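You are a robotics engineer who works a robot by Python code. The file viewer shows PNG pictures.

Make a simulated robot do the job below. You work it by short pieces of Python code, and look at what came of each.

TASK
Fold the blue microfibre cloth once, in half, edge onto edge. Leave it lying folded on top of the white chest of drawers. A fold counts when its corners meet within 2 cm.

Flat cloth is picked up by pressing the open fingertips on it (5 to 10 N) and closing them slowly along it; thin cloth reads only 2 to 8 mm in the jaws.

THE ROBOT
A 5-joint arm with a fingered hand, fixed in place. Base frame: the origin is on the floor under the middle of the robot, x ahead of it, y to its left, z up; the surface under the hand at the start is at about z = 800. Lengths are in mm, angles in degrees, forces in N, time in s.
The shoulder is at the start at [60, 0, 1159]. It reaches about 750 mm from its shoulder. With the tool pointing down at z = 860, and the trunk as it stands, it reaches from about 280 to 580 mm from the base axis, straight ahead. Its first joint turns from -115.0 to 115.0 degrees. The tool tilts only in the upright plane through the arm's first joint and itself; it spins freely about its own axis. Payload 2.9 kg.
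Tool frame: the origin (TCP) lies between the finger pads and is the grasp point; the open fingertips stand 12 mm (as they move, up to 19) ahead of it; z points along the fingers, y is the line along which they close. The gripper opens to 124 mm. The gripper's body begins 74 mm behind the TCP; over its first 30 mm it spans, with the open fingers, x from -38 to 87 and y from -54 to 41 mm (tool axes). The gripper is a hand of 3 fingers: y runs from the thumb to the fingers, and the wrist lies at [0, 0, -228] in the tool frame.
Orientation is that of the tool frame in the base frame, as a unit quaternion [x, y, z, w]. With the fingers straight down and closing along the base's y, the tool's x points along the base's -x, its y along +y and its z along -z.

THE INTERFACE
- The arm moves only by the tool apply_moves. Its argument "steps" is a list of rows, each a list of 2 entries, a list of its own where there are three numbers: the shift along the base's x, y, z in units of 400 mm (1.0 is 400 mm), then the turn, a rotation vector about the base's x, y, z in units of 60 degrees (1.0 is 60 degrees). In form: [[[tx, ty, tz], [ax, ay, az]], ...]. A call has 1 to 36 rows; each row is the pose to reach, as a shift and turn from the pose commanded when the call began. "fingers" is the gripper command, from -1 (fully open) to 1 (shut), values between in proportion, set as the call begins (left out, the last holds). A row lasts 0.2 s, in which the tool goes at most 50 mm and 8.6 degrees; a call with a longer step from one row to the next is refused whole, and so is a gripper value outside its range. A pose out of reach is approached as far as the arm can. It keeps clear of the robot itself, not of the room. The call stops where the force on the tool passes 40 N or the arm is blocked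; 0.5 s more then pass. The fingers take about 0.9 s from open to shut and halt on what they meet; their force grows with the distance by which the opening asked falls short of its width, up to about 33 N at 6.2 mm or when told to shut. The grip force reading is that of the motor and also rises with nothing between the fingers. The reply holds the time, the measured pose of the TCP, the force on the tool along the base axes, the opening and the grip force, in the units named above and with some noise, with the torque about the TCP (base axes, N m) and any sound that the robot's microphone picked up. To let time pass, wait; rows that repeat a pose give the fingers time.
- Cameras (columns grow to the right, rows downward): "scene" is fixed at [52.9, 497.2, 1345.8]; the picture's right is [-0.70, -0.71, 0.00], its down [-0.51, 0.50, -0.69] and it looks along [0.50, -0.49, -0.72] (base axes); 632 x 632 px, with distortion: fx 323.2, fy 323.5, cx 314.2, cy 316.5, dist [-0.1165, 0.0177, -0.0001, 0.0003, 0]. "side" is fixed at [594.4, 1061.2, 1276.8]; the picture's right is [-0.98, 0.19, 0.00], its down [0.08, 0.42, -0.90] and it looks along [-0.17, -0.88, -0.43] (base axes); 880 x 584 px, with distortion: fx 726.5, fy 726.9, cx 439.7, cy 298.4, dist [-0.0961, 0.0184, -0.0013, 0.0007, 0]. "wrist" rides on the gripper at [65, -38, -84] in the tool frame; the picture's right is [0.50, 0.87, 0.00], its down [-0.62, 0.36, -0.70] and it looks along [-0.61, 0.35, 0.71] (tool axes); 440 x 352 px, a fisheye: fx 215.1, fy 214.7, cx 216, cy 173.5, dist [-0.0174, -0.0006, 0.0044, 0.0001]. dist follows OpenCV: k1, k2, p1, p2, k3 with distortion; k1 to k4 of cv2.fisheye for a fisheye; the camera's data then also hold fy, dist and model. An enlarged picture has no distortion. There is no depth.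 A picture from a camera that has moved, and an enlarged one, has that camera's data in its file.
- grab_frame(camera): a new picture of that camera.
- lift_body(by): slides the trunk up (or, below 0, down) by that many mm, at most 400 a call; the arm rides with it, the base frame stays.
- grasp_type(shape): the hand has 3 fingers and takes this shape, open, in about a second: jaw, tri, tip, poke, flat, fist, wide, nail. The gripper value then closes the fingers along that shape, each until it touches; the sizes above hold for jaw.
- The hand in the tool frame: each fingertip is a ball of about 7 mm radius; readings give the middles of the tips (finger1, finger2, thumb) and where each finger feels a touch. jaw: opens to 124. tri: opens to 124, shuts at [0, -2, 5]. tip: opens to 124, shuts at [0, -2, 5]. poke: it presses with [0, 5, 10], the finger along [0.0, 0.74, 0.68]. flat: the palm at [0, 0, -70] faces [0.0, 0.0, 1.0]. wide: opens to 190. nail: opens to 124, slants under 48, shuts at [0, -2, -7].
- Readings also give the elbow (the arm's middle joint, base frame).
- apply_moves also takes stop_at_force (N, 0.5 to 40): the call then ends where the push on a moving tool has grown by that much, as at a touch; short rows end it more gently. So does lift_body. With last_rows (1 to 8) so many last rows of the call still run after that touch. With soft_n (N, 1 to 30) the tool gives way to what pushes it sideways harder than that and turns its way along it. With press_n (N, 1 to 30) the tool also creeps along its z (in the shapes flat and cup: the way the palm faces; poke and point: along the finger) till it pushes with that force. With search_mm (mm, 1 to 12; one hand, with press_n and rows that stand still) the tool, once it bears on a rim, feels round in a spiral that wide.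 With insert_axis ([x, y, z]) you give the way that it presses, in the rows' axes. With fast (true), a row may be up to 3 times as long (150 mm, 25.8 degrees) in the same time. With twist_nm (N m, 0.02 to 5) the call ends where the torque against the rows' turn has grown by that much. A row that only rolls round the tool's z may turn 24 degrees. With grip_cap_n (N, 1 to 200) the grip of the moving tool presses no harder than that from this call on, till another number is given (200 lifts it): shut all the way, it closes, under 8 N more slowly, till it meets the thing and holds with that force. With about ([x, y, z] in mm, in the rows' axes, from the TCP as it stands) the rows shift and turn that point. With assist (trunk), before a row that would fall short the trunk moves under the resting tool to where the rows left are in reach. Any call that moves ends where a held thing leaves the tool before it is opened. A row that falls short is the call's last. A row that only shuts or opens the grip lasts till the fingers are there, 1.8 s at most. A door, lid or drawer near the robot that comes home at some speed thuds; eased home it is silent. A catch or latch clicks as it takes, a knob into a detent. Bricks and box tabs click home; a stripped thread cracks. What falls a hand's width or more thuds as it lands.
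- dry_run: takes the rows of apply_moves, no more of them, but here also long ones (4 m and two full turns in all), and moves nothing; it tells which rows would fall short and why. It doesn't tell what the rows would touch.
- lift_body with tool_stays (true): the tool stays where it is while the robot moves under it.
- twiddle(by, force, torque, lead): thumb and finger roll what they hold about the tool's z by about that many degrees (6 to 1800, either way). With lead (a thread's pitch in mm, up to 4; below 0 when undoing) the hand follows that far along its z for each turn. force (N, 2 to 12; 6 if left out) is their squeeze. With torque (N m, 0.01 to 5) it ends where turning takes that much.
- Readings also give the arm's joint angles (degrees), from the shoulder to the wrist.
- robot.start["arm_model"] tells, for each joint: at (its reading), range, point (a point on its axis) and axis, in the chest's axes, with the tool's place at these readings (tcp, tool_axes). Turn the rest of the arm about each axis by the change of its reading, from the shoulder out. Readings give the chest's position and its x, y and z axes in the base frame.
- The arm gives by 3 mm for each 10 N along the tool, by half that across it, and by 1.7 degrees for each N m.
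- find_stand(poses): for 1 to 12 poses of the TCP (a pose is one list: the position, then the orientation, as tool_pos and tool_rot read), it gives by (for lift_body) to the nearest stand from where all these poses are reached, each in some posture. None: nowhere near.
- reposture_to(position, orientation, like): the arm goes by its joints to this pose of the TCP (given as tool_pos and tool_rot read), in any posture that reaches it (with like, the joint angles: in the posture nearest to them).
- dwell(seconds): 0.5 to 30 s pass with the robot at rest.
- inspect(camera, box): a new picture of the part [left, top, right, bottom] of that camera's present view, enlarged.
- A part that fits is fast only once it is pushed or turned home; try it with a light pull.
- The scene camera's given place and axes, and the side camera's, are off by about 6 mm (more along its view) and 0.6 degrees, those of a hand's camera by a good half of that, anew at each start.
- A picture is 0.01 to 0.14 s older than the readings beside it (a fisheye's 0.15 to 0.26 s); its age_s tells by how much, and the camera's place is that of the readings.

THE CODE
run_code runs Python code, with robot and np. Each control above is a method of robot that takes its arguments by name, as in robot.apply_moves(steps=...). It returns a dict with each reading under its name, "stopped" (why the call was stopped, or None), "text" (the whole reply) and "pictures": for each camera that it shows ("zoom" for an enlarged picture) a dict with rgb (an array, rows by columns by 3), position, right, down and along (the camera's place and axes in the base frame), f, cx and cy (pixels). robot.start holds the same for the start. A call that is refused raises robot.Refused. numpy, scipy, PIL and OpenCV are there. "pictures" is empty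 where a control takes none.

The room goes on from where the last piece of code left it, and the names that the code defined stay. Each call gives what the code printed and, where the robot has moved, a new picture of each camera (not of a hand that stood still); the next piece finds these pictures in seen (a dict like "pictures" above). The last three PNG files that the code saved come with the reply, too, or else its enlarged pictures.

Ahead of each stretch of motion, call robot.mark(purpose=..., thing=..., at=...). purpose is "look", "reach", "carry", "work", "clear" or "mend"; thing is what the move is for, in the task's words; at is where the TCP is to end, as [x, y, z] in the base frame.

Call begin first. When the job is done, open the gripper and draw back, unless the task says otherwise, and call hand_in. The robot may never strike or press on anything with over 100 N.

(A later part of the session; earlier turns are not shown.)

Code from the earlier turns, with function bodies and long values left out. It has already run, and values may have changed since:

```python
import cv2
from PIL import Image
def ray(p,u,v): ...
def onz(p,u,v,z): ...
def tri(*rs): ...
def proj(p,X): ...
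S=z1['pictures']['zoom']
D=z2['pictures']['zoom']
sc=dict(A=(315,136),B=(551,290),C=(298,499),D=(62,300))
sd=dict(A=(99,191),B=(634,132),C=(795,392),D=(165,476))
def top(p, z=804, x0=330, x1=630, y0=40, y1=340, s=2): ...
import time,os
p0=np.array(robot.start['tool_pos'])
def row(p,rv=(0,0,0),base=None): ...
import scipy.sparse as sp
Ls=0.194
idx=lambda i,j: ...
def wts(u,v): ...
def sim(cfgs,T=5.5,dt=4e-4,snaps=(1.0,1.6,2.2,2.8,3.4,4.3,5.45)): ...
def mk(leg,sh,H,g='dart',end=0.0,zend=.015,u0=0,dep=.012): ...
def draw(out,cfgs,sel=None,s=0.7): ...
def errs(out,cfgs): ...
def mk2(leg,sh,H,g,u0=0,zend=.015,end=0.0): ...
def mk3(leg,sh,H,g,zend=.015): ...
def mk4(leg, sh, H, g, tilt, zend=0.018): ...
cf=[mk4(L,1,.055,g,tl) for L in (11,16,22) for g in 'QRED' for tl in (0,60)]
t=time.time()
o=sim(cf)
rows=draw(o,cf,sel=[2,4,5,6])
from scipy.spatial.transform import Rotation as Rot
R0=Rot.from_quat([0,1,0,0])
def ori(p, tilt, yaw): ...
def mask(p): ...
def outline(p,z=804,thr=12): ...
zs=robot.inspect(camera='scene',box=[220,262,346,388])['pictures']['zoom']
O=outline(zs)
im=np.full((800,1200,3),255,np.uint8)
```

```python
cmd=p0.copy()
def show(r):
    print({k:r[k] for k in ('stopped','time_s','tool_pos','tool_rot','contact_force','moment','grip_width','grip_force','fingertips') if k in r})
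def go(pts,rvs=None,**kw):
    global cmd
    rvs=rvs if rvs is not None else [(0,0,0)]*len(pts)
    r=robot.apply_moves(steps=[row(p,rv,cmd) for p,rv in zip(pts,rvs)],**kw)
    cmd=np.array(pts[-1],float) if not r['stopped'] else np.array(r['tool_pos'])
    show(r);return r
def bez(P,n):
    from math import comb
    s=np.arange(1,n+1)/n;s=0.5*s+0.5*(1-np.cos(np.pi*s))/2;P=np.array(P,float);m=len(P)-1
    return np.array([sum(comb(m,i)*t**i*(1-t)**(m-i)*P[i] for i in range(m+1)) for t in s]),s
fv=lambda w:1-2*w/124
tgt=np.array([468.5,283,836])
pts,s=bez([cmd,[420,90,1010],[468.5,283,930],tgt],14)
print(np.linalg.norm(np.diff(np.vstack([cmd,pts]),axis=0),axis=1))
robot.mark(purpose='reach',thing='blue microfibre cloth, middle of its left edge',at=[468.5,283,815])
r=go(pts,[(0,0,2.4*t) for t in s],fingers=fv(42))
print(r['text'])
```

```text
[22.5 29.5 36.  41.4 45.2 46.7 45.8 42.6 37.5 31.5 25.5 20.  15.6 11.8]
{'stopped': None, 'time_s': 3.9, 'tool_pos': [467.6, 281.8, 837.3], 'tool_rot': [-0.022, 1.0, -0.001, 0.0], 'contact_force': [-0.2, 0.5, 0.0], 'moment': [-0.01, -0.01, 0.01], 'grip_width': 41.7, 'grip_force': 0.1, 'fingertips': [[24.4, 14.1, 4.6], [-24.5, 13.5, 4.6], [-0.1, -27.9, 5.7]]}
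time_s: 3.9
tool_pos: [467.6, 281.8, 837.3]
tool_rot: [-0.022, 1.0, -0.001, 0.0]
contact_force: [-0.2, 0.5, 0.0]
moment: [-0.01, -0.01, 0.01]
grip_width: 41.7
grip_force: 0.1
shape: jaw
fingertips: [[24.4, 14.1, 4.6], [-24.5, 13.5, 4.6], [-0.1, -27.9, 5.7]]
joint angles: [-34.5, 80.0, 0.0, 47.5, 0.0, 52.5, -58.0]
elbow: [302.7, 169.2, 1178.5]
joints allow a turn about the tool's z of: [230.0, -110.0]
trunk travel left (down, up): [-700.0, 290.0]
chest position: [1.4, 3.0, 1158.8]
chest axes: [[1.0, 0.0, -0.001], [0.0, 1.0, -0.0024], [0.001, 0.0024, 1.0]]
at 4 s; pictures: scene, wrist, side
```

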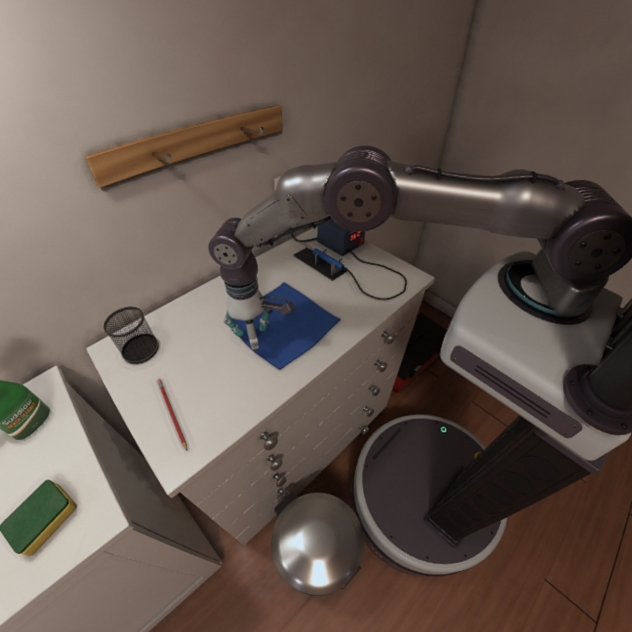

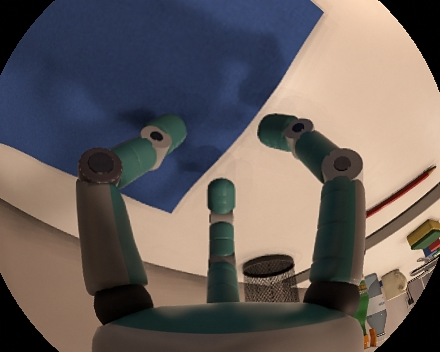

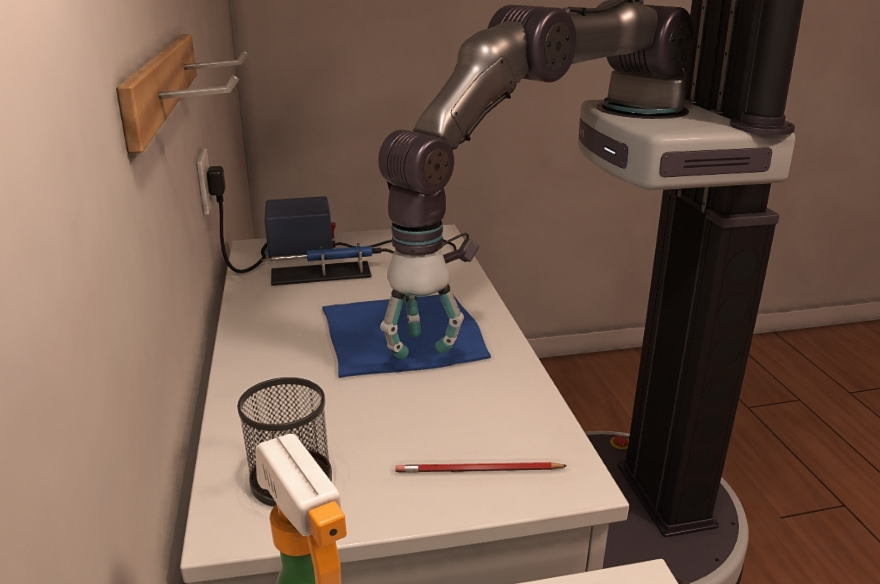

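```python
def tips(r):
    R=Rot.from_quat(r['tool_rot']);return np.array(r['tool_pos'])+R.apply(np.array(r['fingertips']))
T3=tips(r);print(T3)
w=seen['wrist'];print(proj(w,T3))
im=top(w,z=804,x0=350,x1=590,y0=200,y1=340,s=4)
for t in T3: cv2.circle(im,(int((340-t[1])*4),int((590-t[0])*4)),28,(255,0,0),2)
Image.fromarray(im).save('t.png')
print(onz(w,324,11,804),onz(w,172,212,804))
a=robot.inspect(camera='side',box=[330,280,500,390])
pz=a['pictures']['zoom'];print(proj(pz,T3))
```

```text
[[442.6 294.8 832.7]
 [491.5 296.4 832.7]
 [468.9 253.9 831.7]]
[[264.  136.4]
 [214.7 191.5]
 [167.9 135.6]]
[368.6 286.9 804. ] [567.6 295.9 804. ]
[[570.6 358.7]
 [369.3 381.7]
 [434.4 292.3]]
at 4 s; pictures: t.png
```

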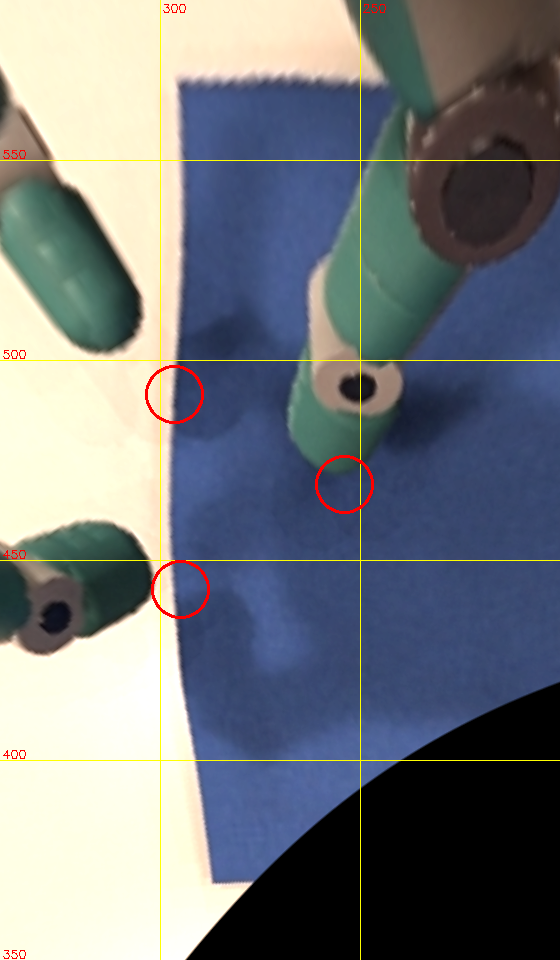

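```python
pts=[[468.8,284.6,828],[469,285,822],[469,285,818],[469,285,815],[469,285,812],[469,285,809]]
r=go(pts,stop_at_force=4);print(r['text'])
def looks(boxs=(330,280,500,390),boxc=(215,275,325,385),name='v.png'):
    a=robot.inspect(camera='side',box=list(boxs))['pictures']['zoom']
    b=robot.inspect(camera='scene',box=list(boxc))['pictures']['zoom']
    c=robot.inspect(camera='wrist',box=[130,70,310,230])['pictures']['zoom']
    ims=[cv2.resize(p['rgb'],(int(p['rgb'].shape[1]*520/p['rgb'].shape[0]),520)) for p in (a,b,c)]
    Image.fromarray(np.clip(np.hstack(ims).astype(float)*1.35,0,255).astype(np.uint8)).save(name);return a,b,c
L=looks()
```

```text
{'stopped': "stopped in row 6: the force on the tool changed by as much as was asked; the commanded pose now lies on the row's line, as far along as the tool got", 'time_s': 6.0, 'tool_pos': [468.9, 284.1, 815.5], 'tool_rot': [-0.022, 1.0, -0.001, 0.0], 'contact_force': [-0.7, 0.0, 2.0], 'moment': [0.0, 0.04, -0.02], 'grip_width': 41.6, 'grip_force': 0.1, 'fingertips': [[24.4, 14.1, 4.6], [-24.5, 13.5, 4.6], [-0.4, -27.1, 4.1]]}
time_s: 6.0
tool_pos: [468.9, 284.1, 815.5]
tool_rot: [-0.022, 1.0, -0.001, 0.0]
contact_force: [-0.7, 0.0, 2.0]
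moment: [0.0, 0.04, -0.02]
grip_width: 41.6
grip_force: 0.1
shape: jaw
fingertips: [[24.4, 14.1, 4.6], [-24.5, 13.5, 4.6], [-0.4, -27.1, 4.1]]
joint angles: [-34.7, 84.9, 0.0, 41.5, 0.0, 53.6, -57.8]
elbow: [306.3, 168.8, 1153.2]
joints allow a turn about the tool's z of: [230.0, -110.0]
trunk travel left (down, up): [-700.0, 290.0]
chest position: [1.2, 2.7, 1158.8]
chest axes: [[1.0, 0.0, -0.0007], [0.0, 1.0, -0.0022], [0.0007, 0.0022, 1.0]]
stopped in row 6: the force on the tool changed by as much as was asked; the commanded pose now lies on the row's line, as far along as the tool got
at 6 s; pictures: scene, wrist, side, v.png
```

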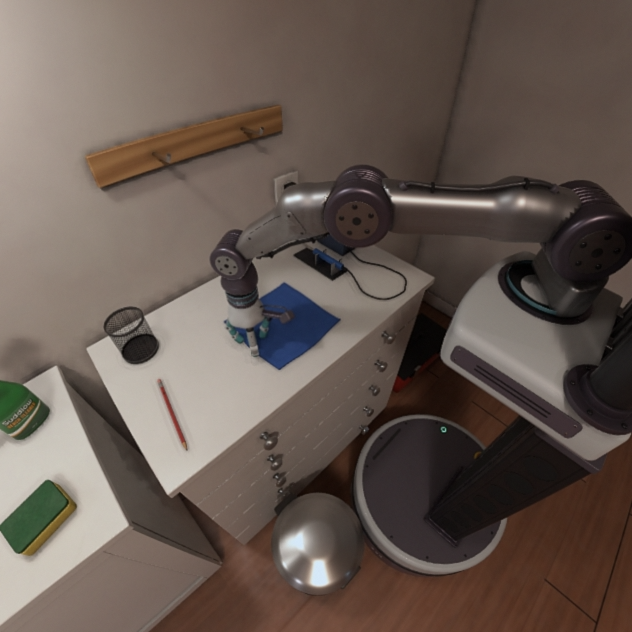

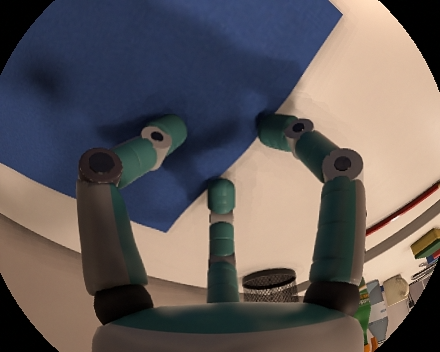

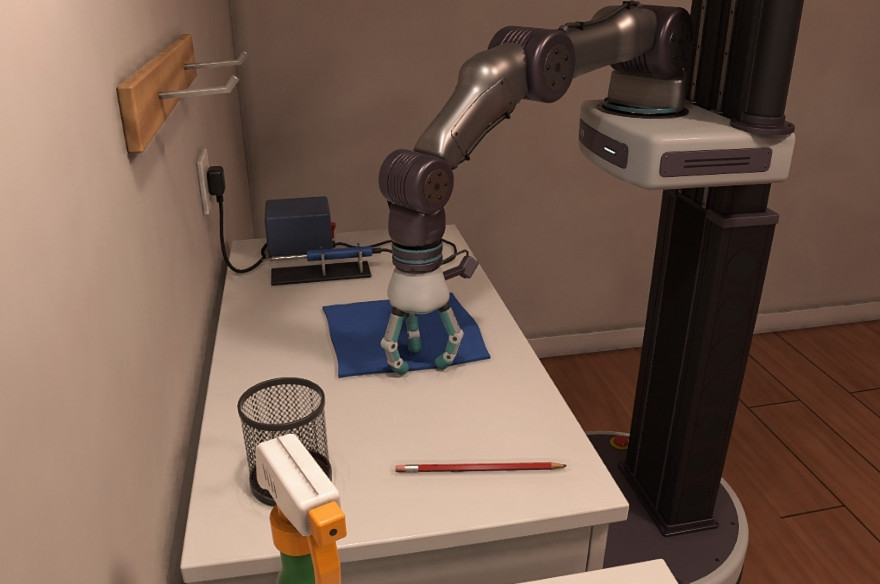

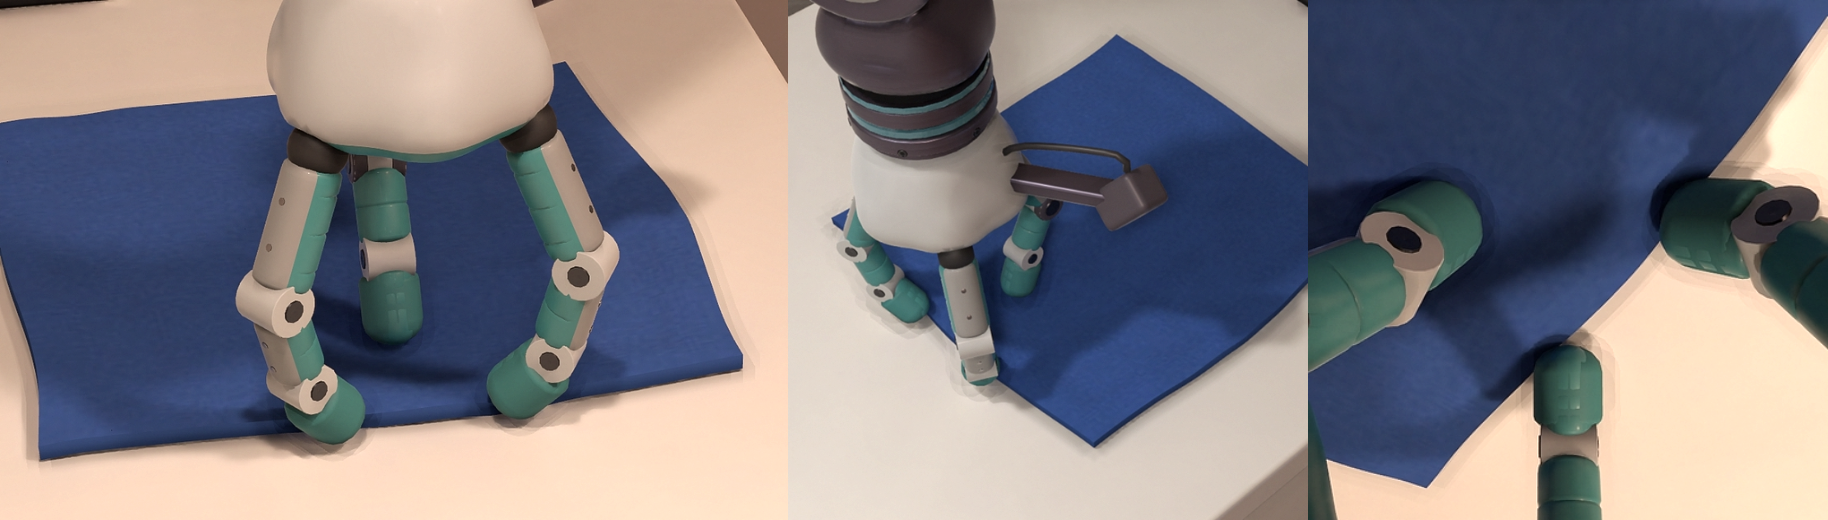

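```python
robot.mark(purpose='work',thing='blue microfibre cloth: pinch up its left edge',at=[469,284,812])
Z=[[0,0,0],[0,0,0]]
r=robot.apply_moves(steps=[Z]*4,press_n=7);show(r)
for wd in (37,32,27):
    r=robot.apply_moves(steps=[Z],press_n=7,fingers=fv(wd));show(r)
print(r['text'])
L=looks()
```

```text
{'stopped': None, 'time_s': 7.1, 'tool_pos': [468.8, 284.5, 815.3], 'tool_rot': [-0.022, 1.0, -0.001, 0.0], 'contact_force': [0.8, -1.0, 7.3], 'moment': [-0.09, 0.04, 0.02], 'grip_width': 42.1, 'grip_force': 0.0, 'fingertips': [[24.4, 14.1, 4.6], [-24.5, 13.5, 4.6], [-0.4, -27.1, 4.1]]}
{'stopped': None, 'time_s': 8.7, 'tool_pos': [468.4, 284.5, 811.7], 'tool_rot': [-0.022, 1.0, -0.001, 0.001], 'contact_force': [-0.4, 0.3, 9.9], 'moment': [-0.06, 0.01, -0.01], 'grip_width': 17.6, 'grip_force': 1.2, 'fingertips': [[10.2, 5.4, 3.1], [-9.9, 6.4, 3.0], [0.8, -11.2, 2.3]]}
{'stopped': None, 'time_s': 10.0, 'tool_pos': [468.6, 284.0, 813.1], 'tool_rot': [-0.022, 1.0, -0.001, 0.0], 'contact_force': [-0.1, -0.8, 3.8], 'moment': [-0.01, 0.04, -0.02], 'grip_width': 33.1, 'grip_force': 16.2, 'fingertips': [[14.9, 9.6, 2.7], [-16.7, 9.7, 3.3], [-0.6, -20.6, 3.1]]}
{'stopped': None, 'time_s': 11.4, 'tool_pos': [469.3, 284.9, 812.6], 'tool_rot': [-0.022, 1.0, 0.0, 0.001], 'contact_force': [0.5, 0.3, 10.1], 'moment': [-0.06, -0.01, -0.02], 'grip_width': 20.7, 'grip_force': 1.6, 'fingertips': [[10.0, 6.2, 3.0], [-11.3, 6.8, 2.3], [-0.3, -12.3, 1.6]]}
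time_s: 11.4
tool_pos: [469.3, 284.9, 812.6]
tool_rot: [-0.022, 1.0, 0.0, 0.001]
contact_force: [0.5, 0.3, 10.1]
moment: [-0.06, -0.01, -0.02]
grip_width: 20.7
grip_force: 1.6
shape: jaw
fingertips: [[10.0, 6.2, 3.0], [-11.3, 6.8, 2.3], [-0.3, -12.3, 1.6]]
joint angles: [-34.7, 85.7, 0.0, 40.7, 0.0, 53.5, -57.8]
elbow: [305.4, 167.9, 1149.2]
joints allow a turn about the tool's z of: [230.0, -110.0]
trunk travel left (down, up): [-700.0, 290.0]
chest position: [-0.7, 1.9, 1158.6]
chest axes: [[1.0, 0.0, -0.0001], [0.0, 1.0, -0.0018], [0.0001, 0.0018, 1.0]]
at 11 s; pictures: scene, wrist, side, v.png
```

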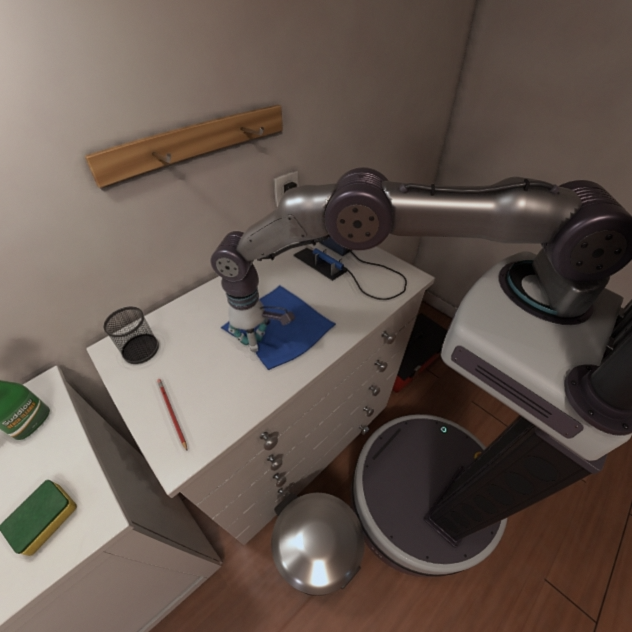

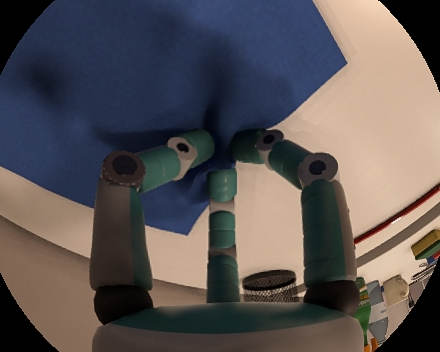

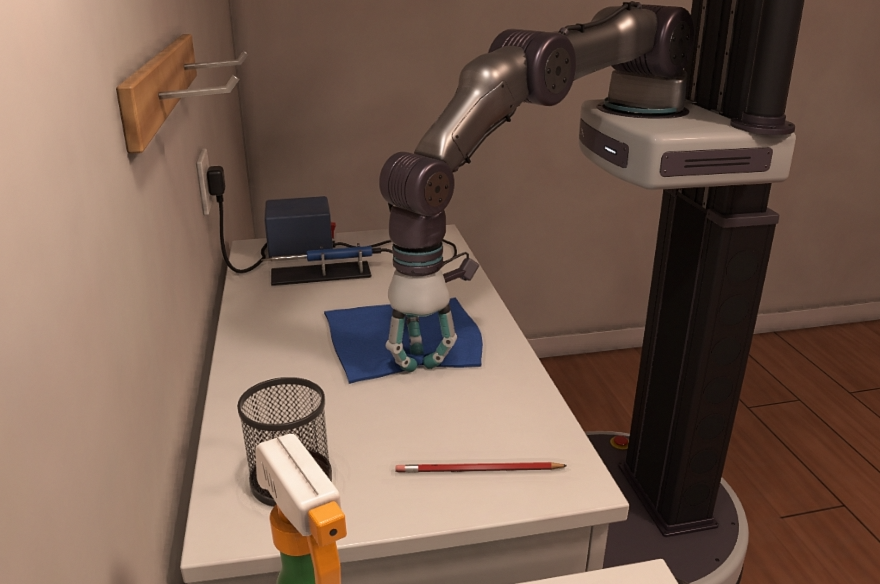

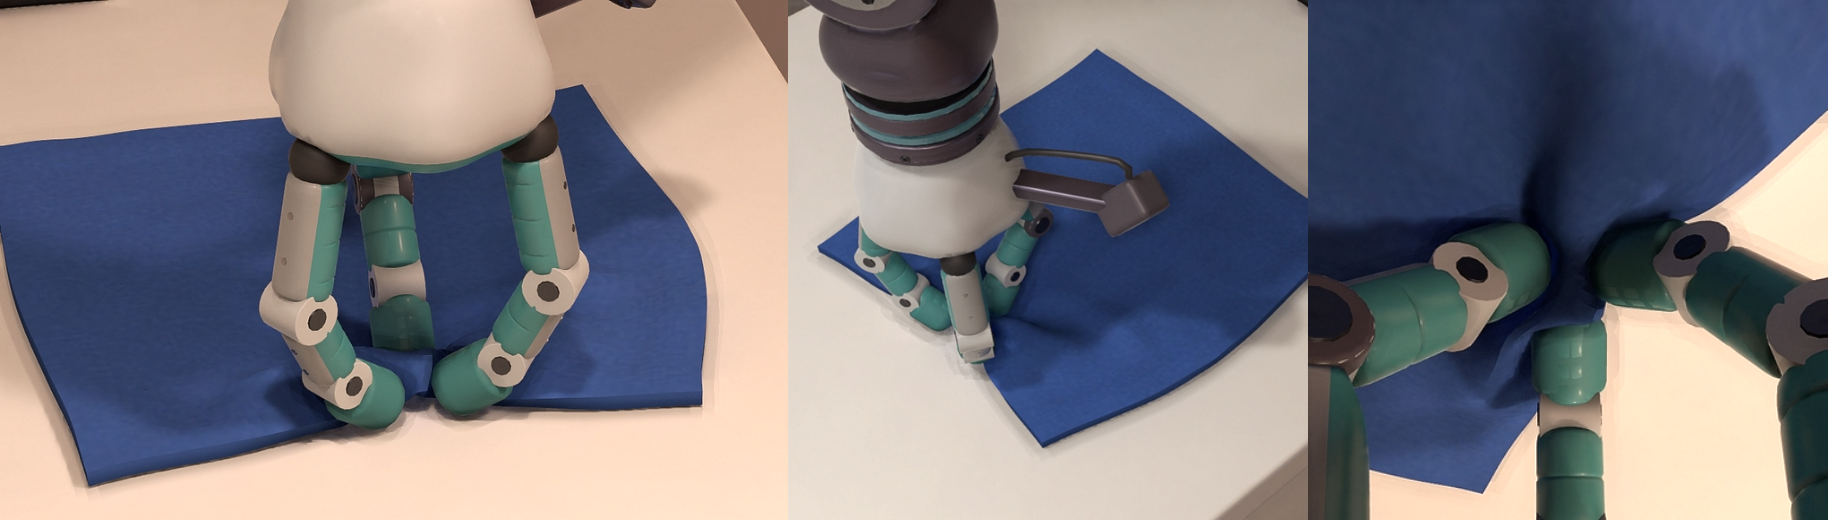

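```python
r=robot.apply_moves(steps=[Z]*2,press_n=6,fingers=1);print(r['text'])
L=looks()
```

```text
time_s: 12.2
tool_pos: [469.6, 285.2, 810.9]
tool_rot: [-0.022, 1.0, -0.001, 0.0]
contact_force: [0.6, -0.7, 4.7]
mean force: [0.32, -0.53, 4.51]
moment: [-0.01, -0.02, 0.02]
grip_width: 18.8
grip_force: 32.9
shape: jaw
fingertips: [[7.0, 4.1, 1.4], [-7.0, 4.2, 0.5], [-0.7, -9.3, 1.2]]
joint angles: [-34.7, 85.7, 0.0, 40.8, 0.0, 53.5, -57.8]
elbow: [305.4, 167.9, 1149.2]
joints allow a turn about the tool's z of: [230.0, -110.0]
trunk travel left (down, up): [-700.0, 290.0]
chest position: [-0.2, 2.2, 1158.5]
chest axes: [[1.0, 0.0, -0.0005], [0.0, 1.0, -0.002], [0.0005, 0.002, 1.0]]
at 12 s; pictures: scene, wrist, side, v.png
```

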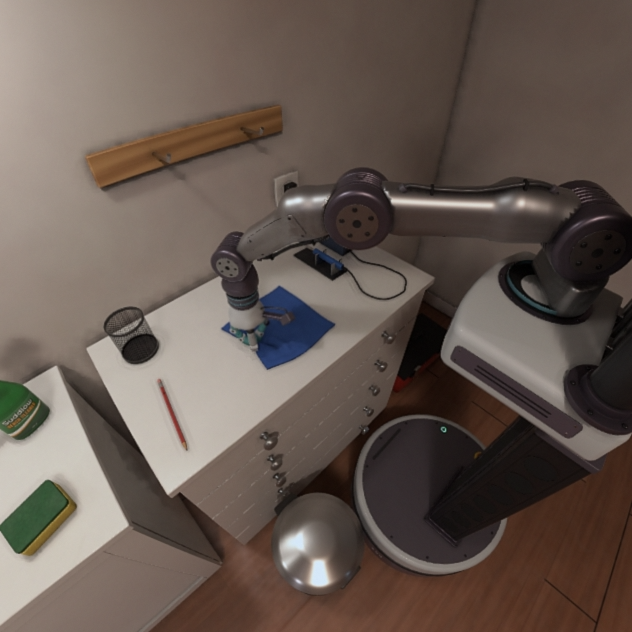

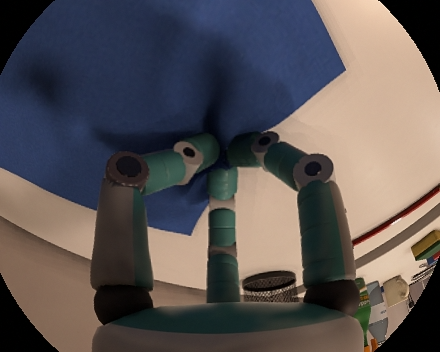

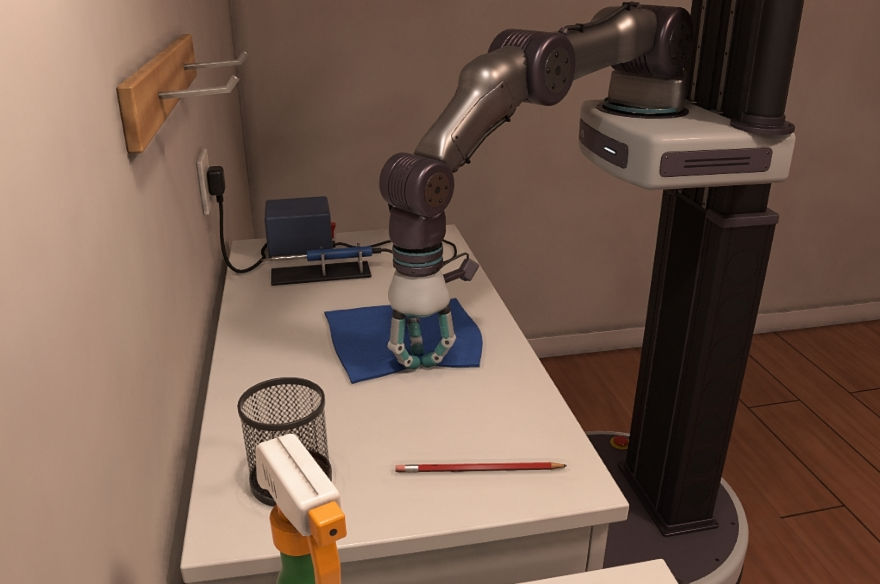

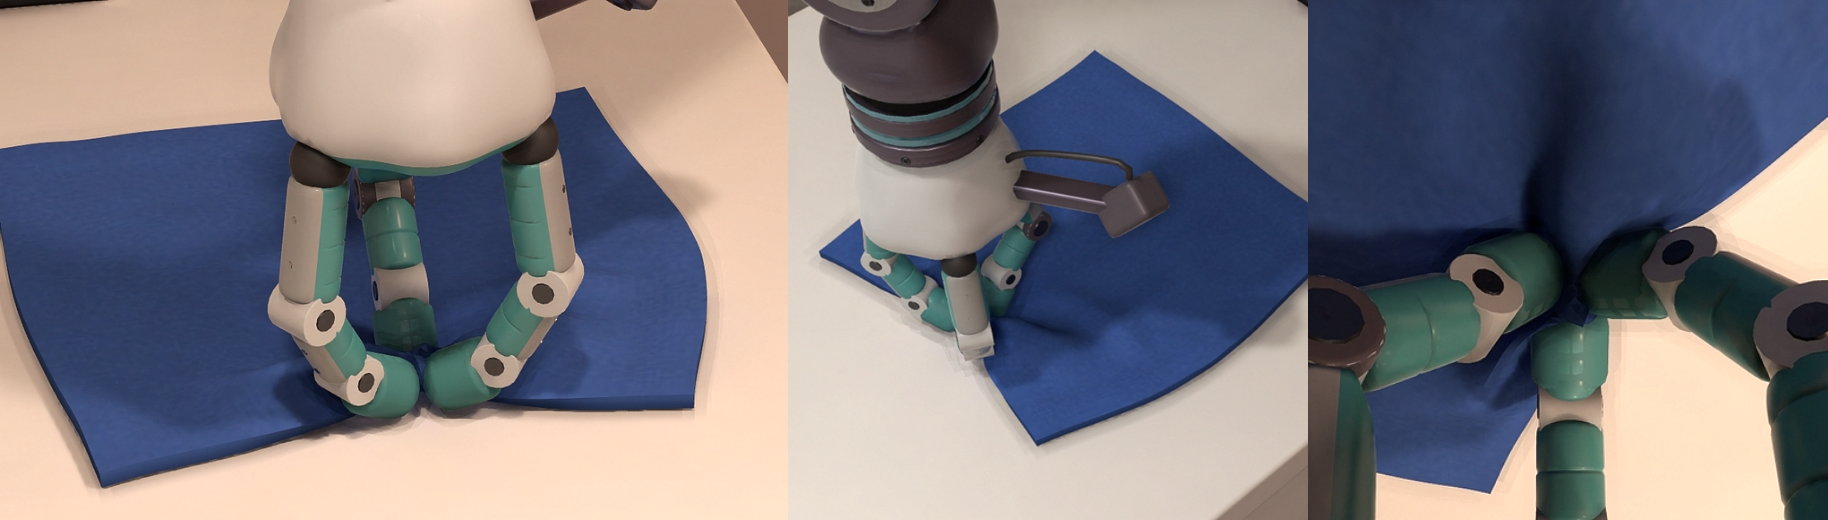

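```python
def tops(name='t.png',z=804):
    a=robot.inspect(camera='scene',box=[205,250,360,405])['pictures']['zoom']
    b=robot.inspect(camera='side',box=[300,255,515,400])['pictures']['zoom']
    c=robot.grab_frame(camera='wrist')['pictures']['wrist']
    Image.fromarray(np.hstack([top(a,z),top(b,z),top(c,z)])).save(name);return a,b,c
_=tops('t1.png')
# commanded height lies a little under the measured one while pressing
cmd=np.array([469.3,285.0,809.6])
robot.mark(purpose='work',thing='blue microfibre cloth: fold the left edge over onto the right edge',at=[477,112,828])
pts=[[469.3,285,814],[469.4,284,820],[469.5,281.5,827],[469.7,277,834],[470,270.5,841],[470.3,263,847],[470.6,255,852]]
r=go(pts)
L=looks(boxs=(310,250,510,390),boxc=(215,265,345,395))
```

```text
{'stopped': None, 'time_s': 14.0, 'tool_pos': [470.4, 254.0, 851.1], 'tool_rot': [-0.022, 1.0, -0.001, 0.0], 'contact_force': [-0.9, 0.2, 0.1], 'moment': [-0.01, 0.04, -0.01], 'grip_width': 19.0, 'grip_force': 32.5, 'fingertips': [[7.0, 4.1, 1.4], [-7.0, 4.2, 0.5], [-0.7, -9.3, 1.2]]}
at 14 s; pictures: scene, wrist, side, t1.png, v.png
```

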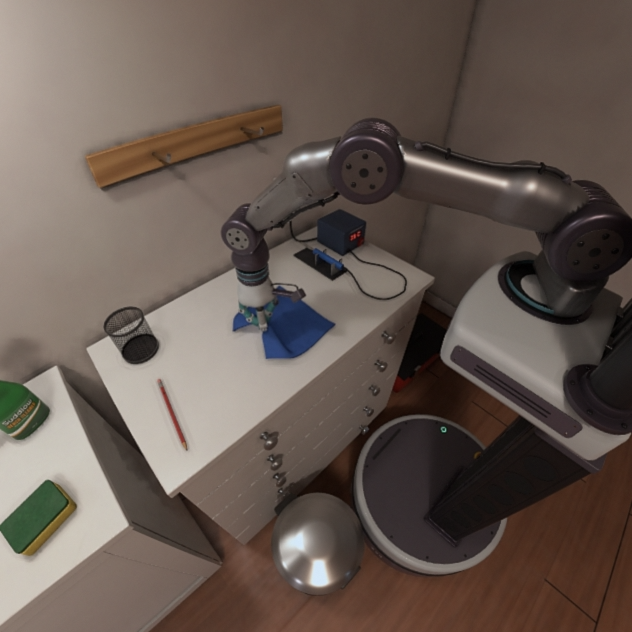

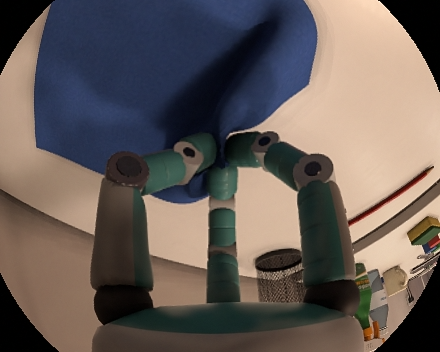

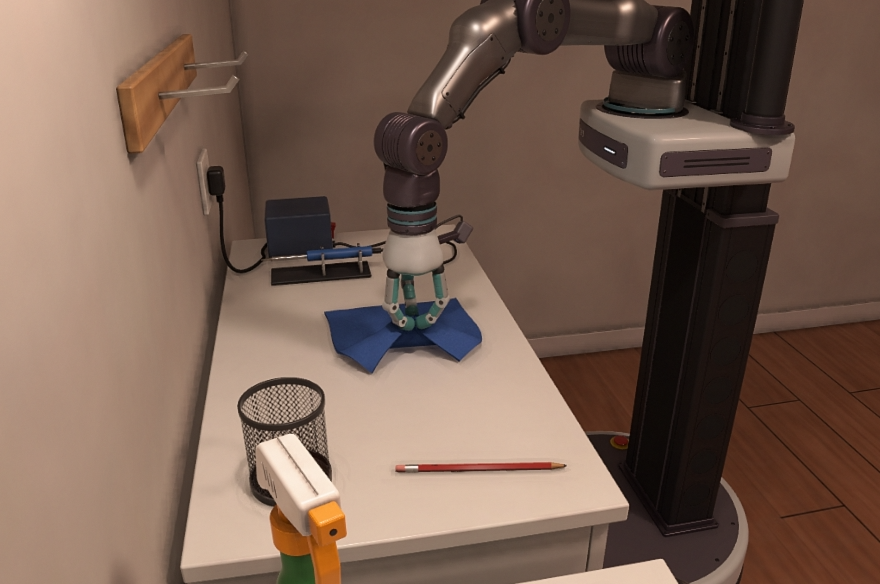

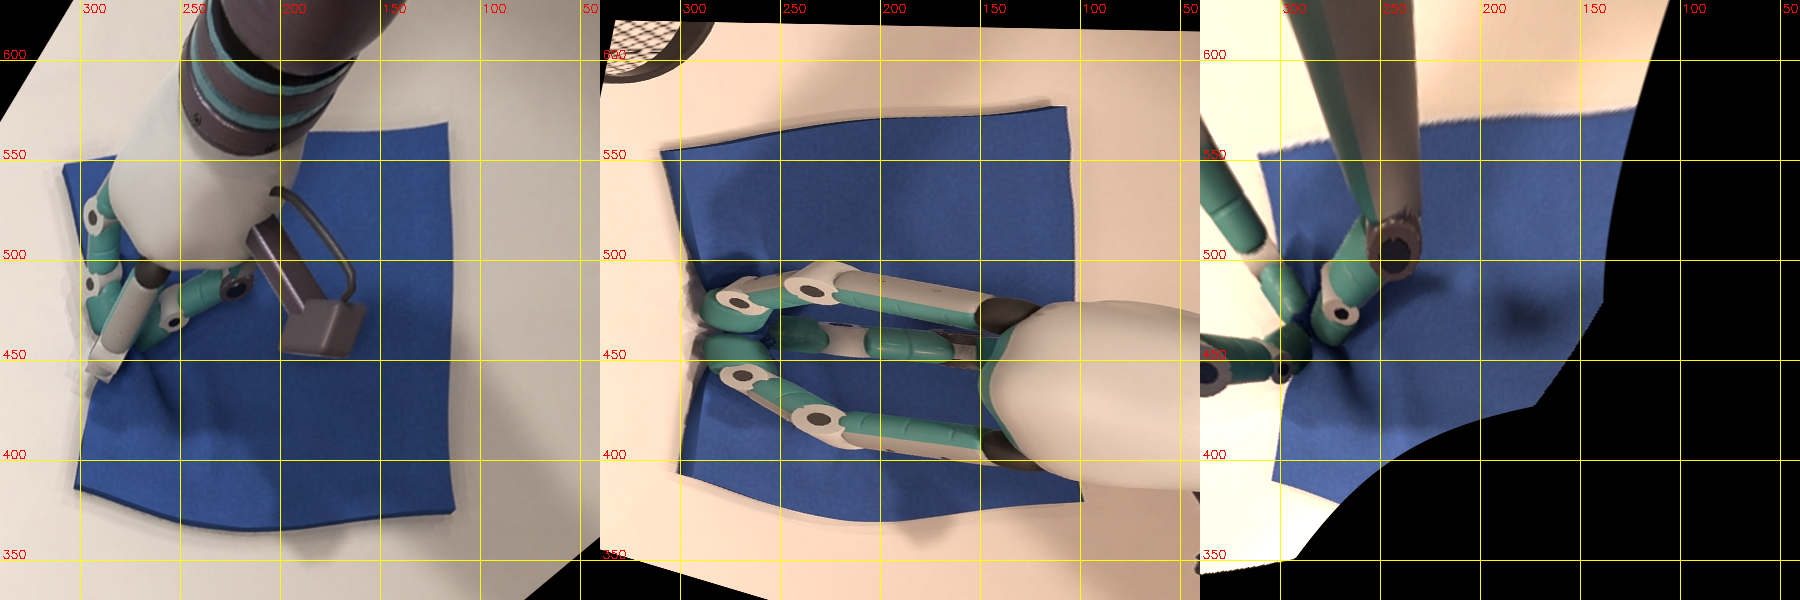

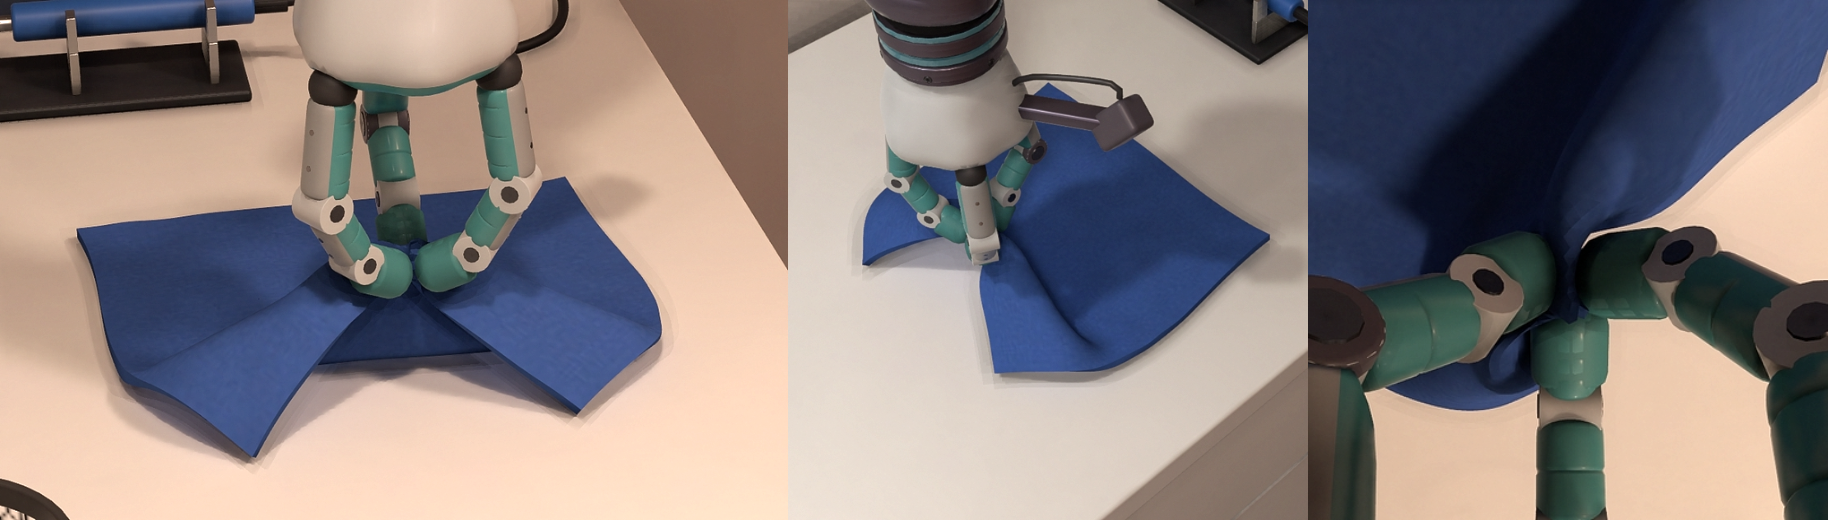

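```python
La,Lb,Lc=L
def fromcomp(p,u,v,off): 
    k=p['rgb'].shape[0]/520;return ((u-off+.5)*k-.5,(v+.5)*k-.5)
# fixed offsets of the two room cameras, from the start's fit
ref=dict(A=[575.5,97,804.5],B=[380.8,88.1,804.5],C=[371,283,804.5],D=[566.1,290,804.5])
def fixcam(p,kind):
    q=dict(p);q['position']=np.array(p['position'])+OFF[kind];return q
OFF={'scene':np.mean([np.array(ref[k])-onz(S,*sc[k],804.5) for k in ref],0),'side':np.mean([np.array(ref[k])-onz(D,*sd[k],804.5) for k in ref],0)}
print(OFF)
La2,Lb2=fixcam(La,'side'),fixcam(Lb,'scene')
for k,a,b in (('D',(252,454),(864,261)),('C',(579,409),(996,371)),('B',(565,178),(1269,236)),('A',(77,230),(1049,84))):
    print(k,tri(ray(La2,*fromcomp(La,*a,0)),ray(Lb2,*fromcomp(Lb,*b,788))))
obs1=(La2,Lb2)
```

```text
{'scene': array([ 4., -2.,  0.]), 'side': array([-2.1,  6.9,  0. ])}
D (array([526.6, 290.1, 802.5]), [1.4, 1.4])
C (array([412.6, 285.3, 803.9]), [1.1, 1.1])
B (array([378.4, 112. , 806. ]), [0.8, 0.8])
A (array([574.3, 112.6, 801.8]), [0.9, 0.9])
at 14 s; pictures: none, as the robot has not moved
```

```python
from scipy.spatial import cKDTree
class Cl:
    def __init__(s,cfgs,N=13):
        s.c=cfgs;s.N=N;nb=s.nb=len(cfgs);n=s.n=N*N;s.L=Lc_=0.196;h=s.h=Lc_/(N-1);ix=lambda i,j:i*N+j
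        s.U=U=np.array([[(i-(N-1)/2)*h,j*h,0] for i in range(N) for j in range(N)])
        E=[];kd=[];T=[]
        for i in range(N):
            for j in range(N):
                if i+1<N:E.append((ix(i,j),ix(i+1,j)));kd.append(0)
                if j+1<N:E.append((ix(i,j),ix(i,j+1)));kd.append(0)
                if i+1<N and j+1<N:
                    E+=[(ix(i,j),ix(i+1,j+1)),(ix(i+1,j),ix(i,j+1))];kd+=[1,1]
                    T+=[(ix(i,j),ix(i+1,j),ix(i+1,j+1)),(ix(i,j),ix(i+1,j+1),ix(i,j+1))] if (i+j)%2==0 else [(ix(i,j),ix(i+1,j),ix(i,j+1)),(ix(i+1,j),ix(i+1,j+1),ix(i,j+1))]
        E=np.array(E);kd=np.array(kd);s.T1=np.array(T);ne=len(E)
        G=sp.csr_matrix((np.r_[-np.ones(ne),np.ones(ne)],(np.r_[np.arange(ne),np.arange(ne)],np.r_[E[:,0],E[:,1]])),shape=(ne,n))
        s.l0=np.tile(np.linalg.norm(G@U,axis=1),nb);s.G=sp.block_diag([G]*nb).tocsr();s.GT=s.G.T.tocsr()
        s.K=np.concatenate([np.where(kd==0,60.,c['sh']) for c in cfgs])
        d1=sp.diags([-1.,1.],[0,1],shape=(N-1,N));d2=sp.diags([1.,-2.,1.],[0,1,2],shape=(N-2,N));I=sp.eye(N)
        A,B_,C=sp.kron(d2,I),sp.kron(I,d2),sp.kron(d1,d1);s.m=1e-4;rho=s.m/h**2
        s.Q=sp.block_diag([(A.T@A+B_.T@B_+2*c.get('tw',1)*C.T@C)/h**2*rho*9.81*(c['leg']*1e-3)**3 for c in cfgs]).tocsr()
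        s.T=np.vstack([s.T1+b*n for b in range(nb)]);s.Ua=np.tile(U,(nb,1));s.bi=np.repeat(np.arange(nb),n)
        s.mu=np.array([c.get('mu',.6) for c in cfgs])[s.bi]
        s.X=s.Ua.copy();s.X[:,2]+=np.random.RandomState(0).rand(nb*n)*3e-4;s.V=np.zeros_like(s.X)
        s.mp=[(0,.036),(-.024,0),(.024,0),(0,.017)]
        s.W=sp.block_diag([sp.csr_matrix(np.array([s.w(*p) for p in s.mp]))]*nb).tocsr();s.WT=s.W.T.tocsr()
        us=np.arange(-.06,.0601,.005);vs=np.arange(0,.0701,.005)
        Sm=sp.csr_matrix(np.array([s.w(u,v) for u in us for v in vs]));s.ns=Sm.shape[0];s.Sm=sp.block_diag([Sm]*nb).tocsr()
    def w(s,u,v):
        N=s.N;a=u/s.h+(N-1)/2;b=v/s.h;i=min(int(a),N-2);j=min(int(b),N-2);a-=i;b-=j
        w=np.zeros(N*N);w[i*N+j]=(1-a)*(1-b);w[(i+1)*N+j]=a*(1-b);w[i*N+j+1]=(1-a)*b;w[(i+1)*N+j+1]=a*b;return w
    def pairs(s):
        Y=s.X.copy();Y[:,0]+=s.bi;ce=Y[s.T].mean(1)
        m=cKDTree(Y).sparse_distance_matrix(cKDTree(ce),s.h*.95,output_type='ndarray');v,t=m['i'],m['j']
        ok=np.linalg.norm(s.Ua[v]-s.Ua[s.T[t]].mean(1),axis=1)>s.h*1.3;v,t=v[ok],s.T[t[ok]]
        a,b,c=s.X[t[:,0]],s.X[t[:,1]],s.X[t[:,2]];e1,e2=b-a,c-a;nn=np.cross(e1,e2);ar=np.linalg.norm(nn,axis=1)+1e-12;nn/=ar[:,None];d=s.X[v]-a
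        w1=(np.cross(d,e2)*nn).sum(1)/ar;w2=(np.cross(e1,d)*nn).sum(1)/ar;w0=1-w1-w2;ds=(d*nn).sum(1)
        ok=(np.minimum(np.minimum(w0,w1),w2)>-.08)&(abs(ds)<.008);k=ok.sum()
        nn=(nn*np.sign(ds)[:,None])[ok];t=t[ok];r=np.arange(k)
        J=sp.csr_matrix((np.r_[np.ones(k),-w0[ok],-w1[ok],-w2[ok]],(np.r_[r,r,r,r],np.r_[v[ok],t[:,0],t[:,1],t[:,2]])),shape=(k,len(s.X)))
        return J,nn
    def run(s,T,att=None,balls=None,dt=4e-4,damp=10):
        # att(t)->(nb*4,3); balls(t)->(nb,k,3)
        ns=int(round(T/dt))
        for i in range(ns):
            t=i*dt
            if i%15==0:
                J,nn=s.pairs();off=np.zeros((J.shape[0],3));gap=np.full(J.shape[0],.004);mus=np.full(J.shape[0],.8);voff=off.copy()
                if att: a0=att(t);a1=att(t+15*dt)
                if balls:
                    b0=balls(t);bv=(balls(t+15*dt)-b0)/(15*dt);P=(s.Sm@s.X).reshape(s.nb,s.ns,1,3);d=P-b0[:,None];dn=np.linalg.norm(d,axis=3)
                    bb,ss,kk=np.nonzero(dn<.012)
                    J=sp.vstack([J,s.Sm[bb*s.ns+ss]]).tocsr();nn=np.vstack([nn,d[bb,ss,kk]/dn[bb,ss,kk,None]]);off=np.vstack([off,b0[bb,kk]]);voff=np.vstack([voff,bv[bb,kk]])
                    gap=np.r_[gap,np.full(len(bb),.009)];mus=np.r_[mus,np.full(len(bb),1.)]
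                JT=J.T.tocsr()
            X,V=s.X,s.V;d=s.G@X;l=np.sqrt(np.einsum('ij,ij->i',d,d))
            F=-(s.GT@(d*(s.K*(1-s.l0/l))[:,None]))-s.Q@X
            if att: a=(i%15)/15;F+=s.WT@((a0*(1-a)+a1*a-s.W@X)*100.)
            if J.shape[0]:
                fn=8.*np.maximum(gap-np.einsum('ij,ij->i',J@X-off-voff*((i%15)*dt),nn),0);vr=J@V-voff;vn=np.einsum('ij,ij->i',vr,nn);vt=vr-nn*vn[:,None];sp_=np.sqrt(np.einsum('ij,ij->i',vt,vt))+1e-9
                F+=JT@(nn*fn[:,None]-vt*np.minimum(mus*fn/sp_,.05)[:,None])
            V+=F*(dt/s.m);V[:,2]-=9.81*dt;V*=(1-damp*dt)
            pen=np.maximum(-(X[:,2]/dt+V[:,2]),0);V[:,2]+=pen
            V[:,:2]*=np.maximum(0,1-s.mu*pen/(np.hypot(V[:,0],V[:,1])+1e-9))[:,None];X+=V*dt
        return s.X.reshape(s.nb,s.n,3).copy()
Mb=np.array([[-.999,.044,0],[-.044,-.999,0],[0,0,1]]);Ob=np.array([468.5,292,802.5])
toB=lambda X:X*1000@Mb.T+Ob
toL=lambda P:(np.array(P,float)-Ob)@Mb/1000
FIN=np.array([(0,.009,-.008),(-.007,-.005,-.008),(.007,-.005,-.008),(0,.001,.004)])
def interp(P,T):
    P=np.array(P);return lambda t:np.array([np.interp(t/T*(len(P)-1),np.arange(len(P)),P[:,k]) for k in range(3)])
def grasp(c):
    a0=np.c_[np.array(c.mp),np.zeros(4)];a1=toL([469.5,285,810.5])+FIN
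    def att(t):
        a=min(t/.6,1);q=a0*(1-a)+a1*a;q[3,2]=a1[3,2]*a**.5;return np.tile(q,(c.nb,1))
    return c.run(.8,att)
def carry(c,paths,T,extra=.3):
    fs=[interp([toL(p) for p in P],T) for P in paths] if isinstance(paths,list) else [interp([toL(p) for p in paths],T)]*c.nb
    return c.run(T+extra,lambda t:np.vstack([f(t)+FIN for f in fs]))
P1=np.array([[469.5,285,810.5],[469.3,285,814],[469.4,284,820],[469.5,281.5,827],[469.7,277,834],[470,270.5,841],[470.3,263,847],[470.4,254,851]])
cf=[dict(leg=L_,sh=sh) for L_ in (14,19,25) for sh in (.05,.2,.8,3)]
t=time.time();c=Cl(cf);X0=grasp(c);X1=carry(c,P1,1.4);print(time.time()-t)
for b,k in enumerate(cf): print(k,toB(X0[b,0]),toB(X0[b,12*13]),'|',toB(X1[b,0]),toB(X1[b,12*13]),toB(X1[b,12]))
def overlay(p,Xb,N=13,col=(255,255,0)):
    im=np.clip(p['rgb']*1.5,0,255).astype(np.uint8).copy();uv=proj(p,Xb).reshape(N,N,2).astype(np.int32)
    for i in range(0,N,2):
        w=3 if i in(0,N-1) else 1
        cv2.polylines(im,[uv[i]],False,col,w);cv2.polylines(im,[np.ascontiguousarray(uv[:,i])],False,col,w)
    return im
ims=[cv2.resize(overlay(La2,toB(X1[b]))[140:560,40:800],None,fx=.6,fy=.6,interpolation=cv2.INTER_AREA) for b in range(12)]
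Image.fromarray(np.vstack([np.hstack(ims[i*4:i*4+4]) for i in range(3)])).save('fit.png')
```

```text
11.710059881210327
{'leg': 14, 'sh': 0.05} [550.2 290.5 802.5] [388.3 283.7 802.5] | [527.  280.9 802.5] [411.7 275.9 802.5] [572.6 100.6 802.5]
{'leg': 14, 'sh': 0.2} [551.  292.  802.5] [387.7 285.2 802.5] | [528.1 284.9 802.5] [409.9 279.6 802.5] [573.2 101.5 802.5]
{'leg': 14, 'sh': 0.8} [551.4 298.7 802.5] [386.6 291.7 802.5] | [524.9 291.8 802.5] [412.9 287.4 802.5] [574.5 109.9 802.5]
{'leg': 14, 'sh': 3} [550.3 309.8 802.5] [387.1 303.4 802.5] | [520.5 297.7 802.5] [416.9 293.7 802.5] [574.4 116.7 802.5]
{'leg': 19, 'sh': 0.05} [550.6 291.3 802.5] [388.6 283.9 802.5] | [528.5 281.8 802.5] [410.  276.7 802.5] [572.8 100.6 802.5]
{'leg': 19, 'sh': 0.2} [551.  292.2 802.5] [387.6 285.3 802.5] | [531.2 284.5 802.5] [407.3 279.3 802.5] [573.5 101.2 802.5]
{'leg': 19, 'sh': 0.8} [552.2 295.5 802.5] [386.2 288.9 802.5] | [529.3 291.4 802.5] [409.1 287.4 802.5] [574.5 107.5 802.5]
{'leg': 19, 'sh': 3} [550.9 308.9 802.5] [386.4 302.4 802.5] | [521.3 295.1 802.5] [416.3 291.1 802.5] [574.4 115.5 802.5]
{'leg': 25, 'sh': 0.05} [550.5 291.3 802.5] [388.3 284.1 802.5] | [530.3 282.1 802.5] [408.3 276.8 802.5] [573.1 100.6 802.5]
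{'leg': 25, 'sh': 0.2} [551.4 292.5 802.5] [388.  285.2 802.5] | [531.6 284.1 802.5] [406.9 278.7 802.5] [573.6 100.9 802.5]
{'leg': 25, 'sh': 0.8} [552.4 295.1 802.5] [386.  288.4 802.5] | [530.5 290.6 802.5] [407.5 285.7 802.5] [574.7 106.  802.5]
{'leg': 25, 'sh': 3} [552.1 306.4 802.5] [385.5 299.8 802.5] | [525.  298.9 802.5] [412.4 294.5 802.5] [574.5 115.1 802.5]
at 14 s; pictures: fit.png
```

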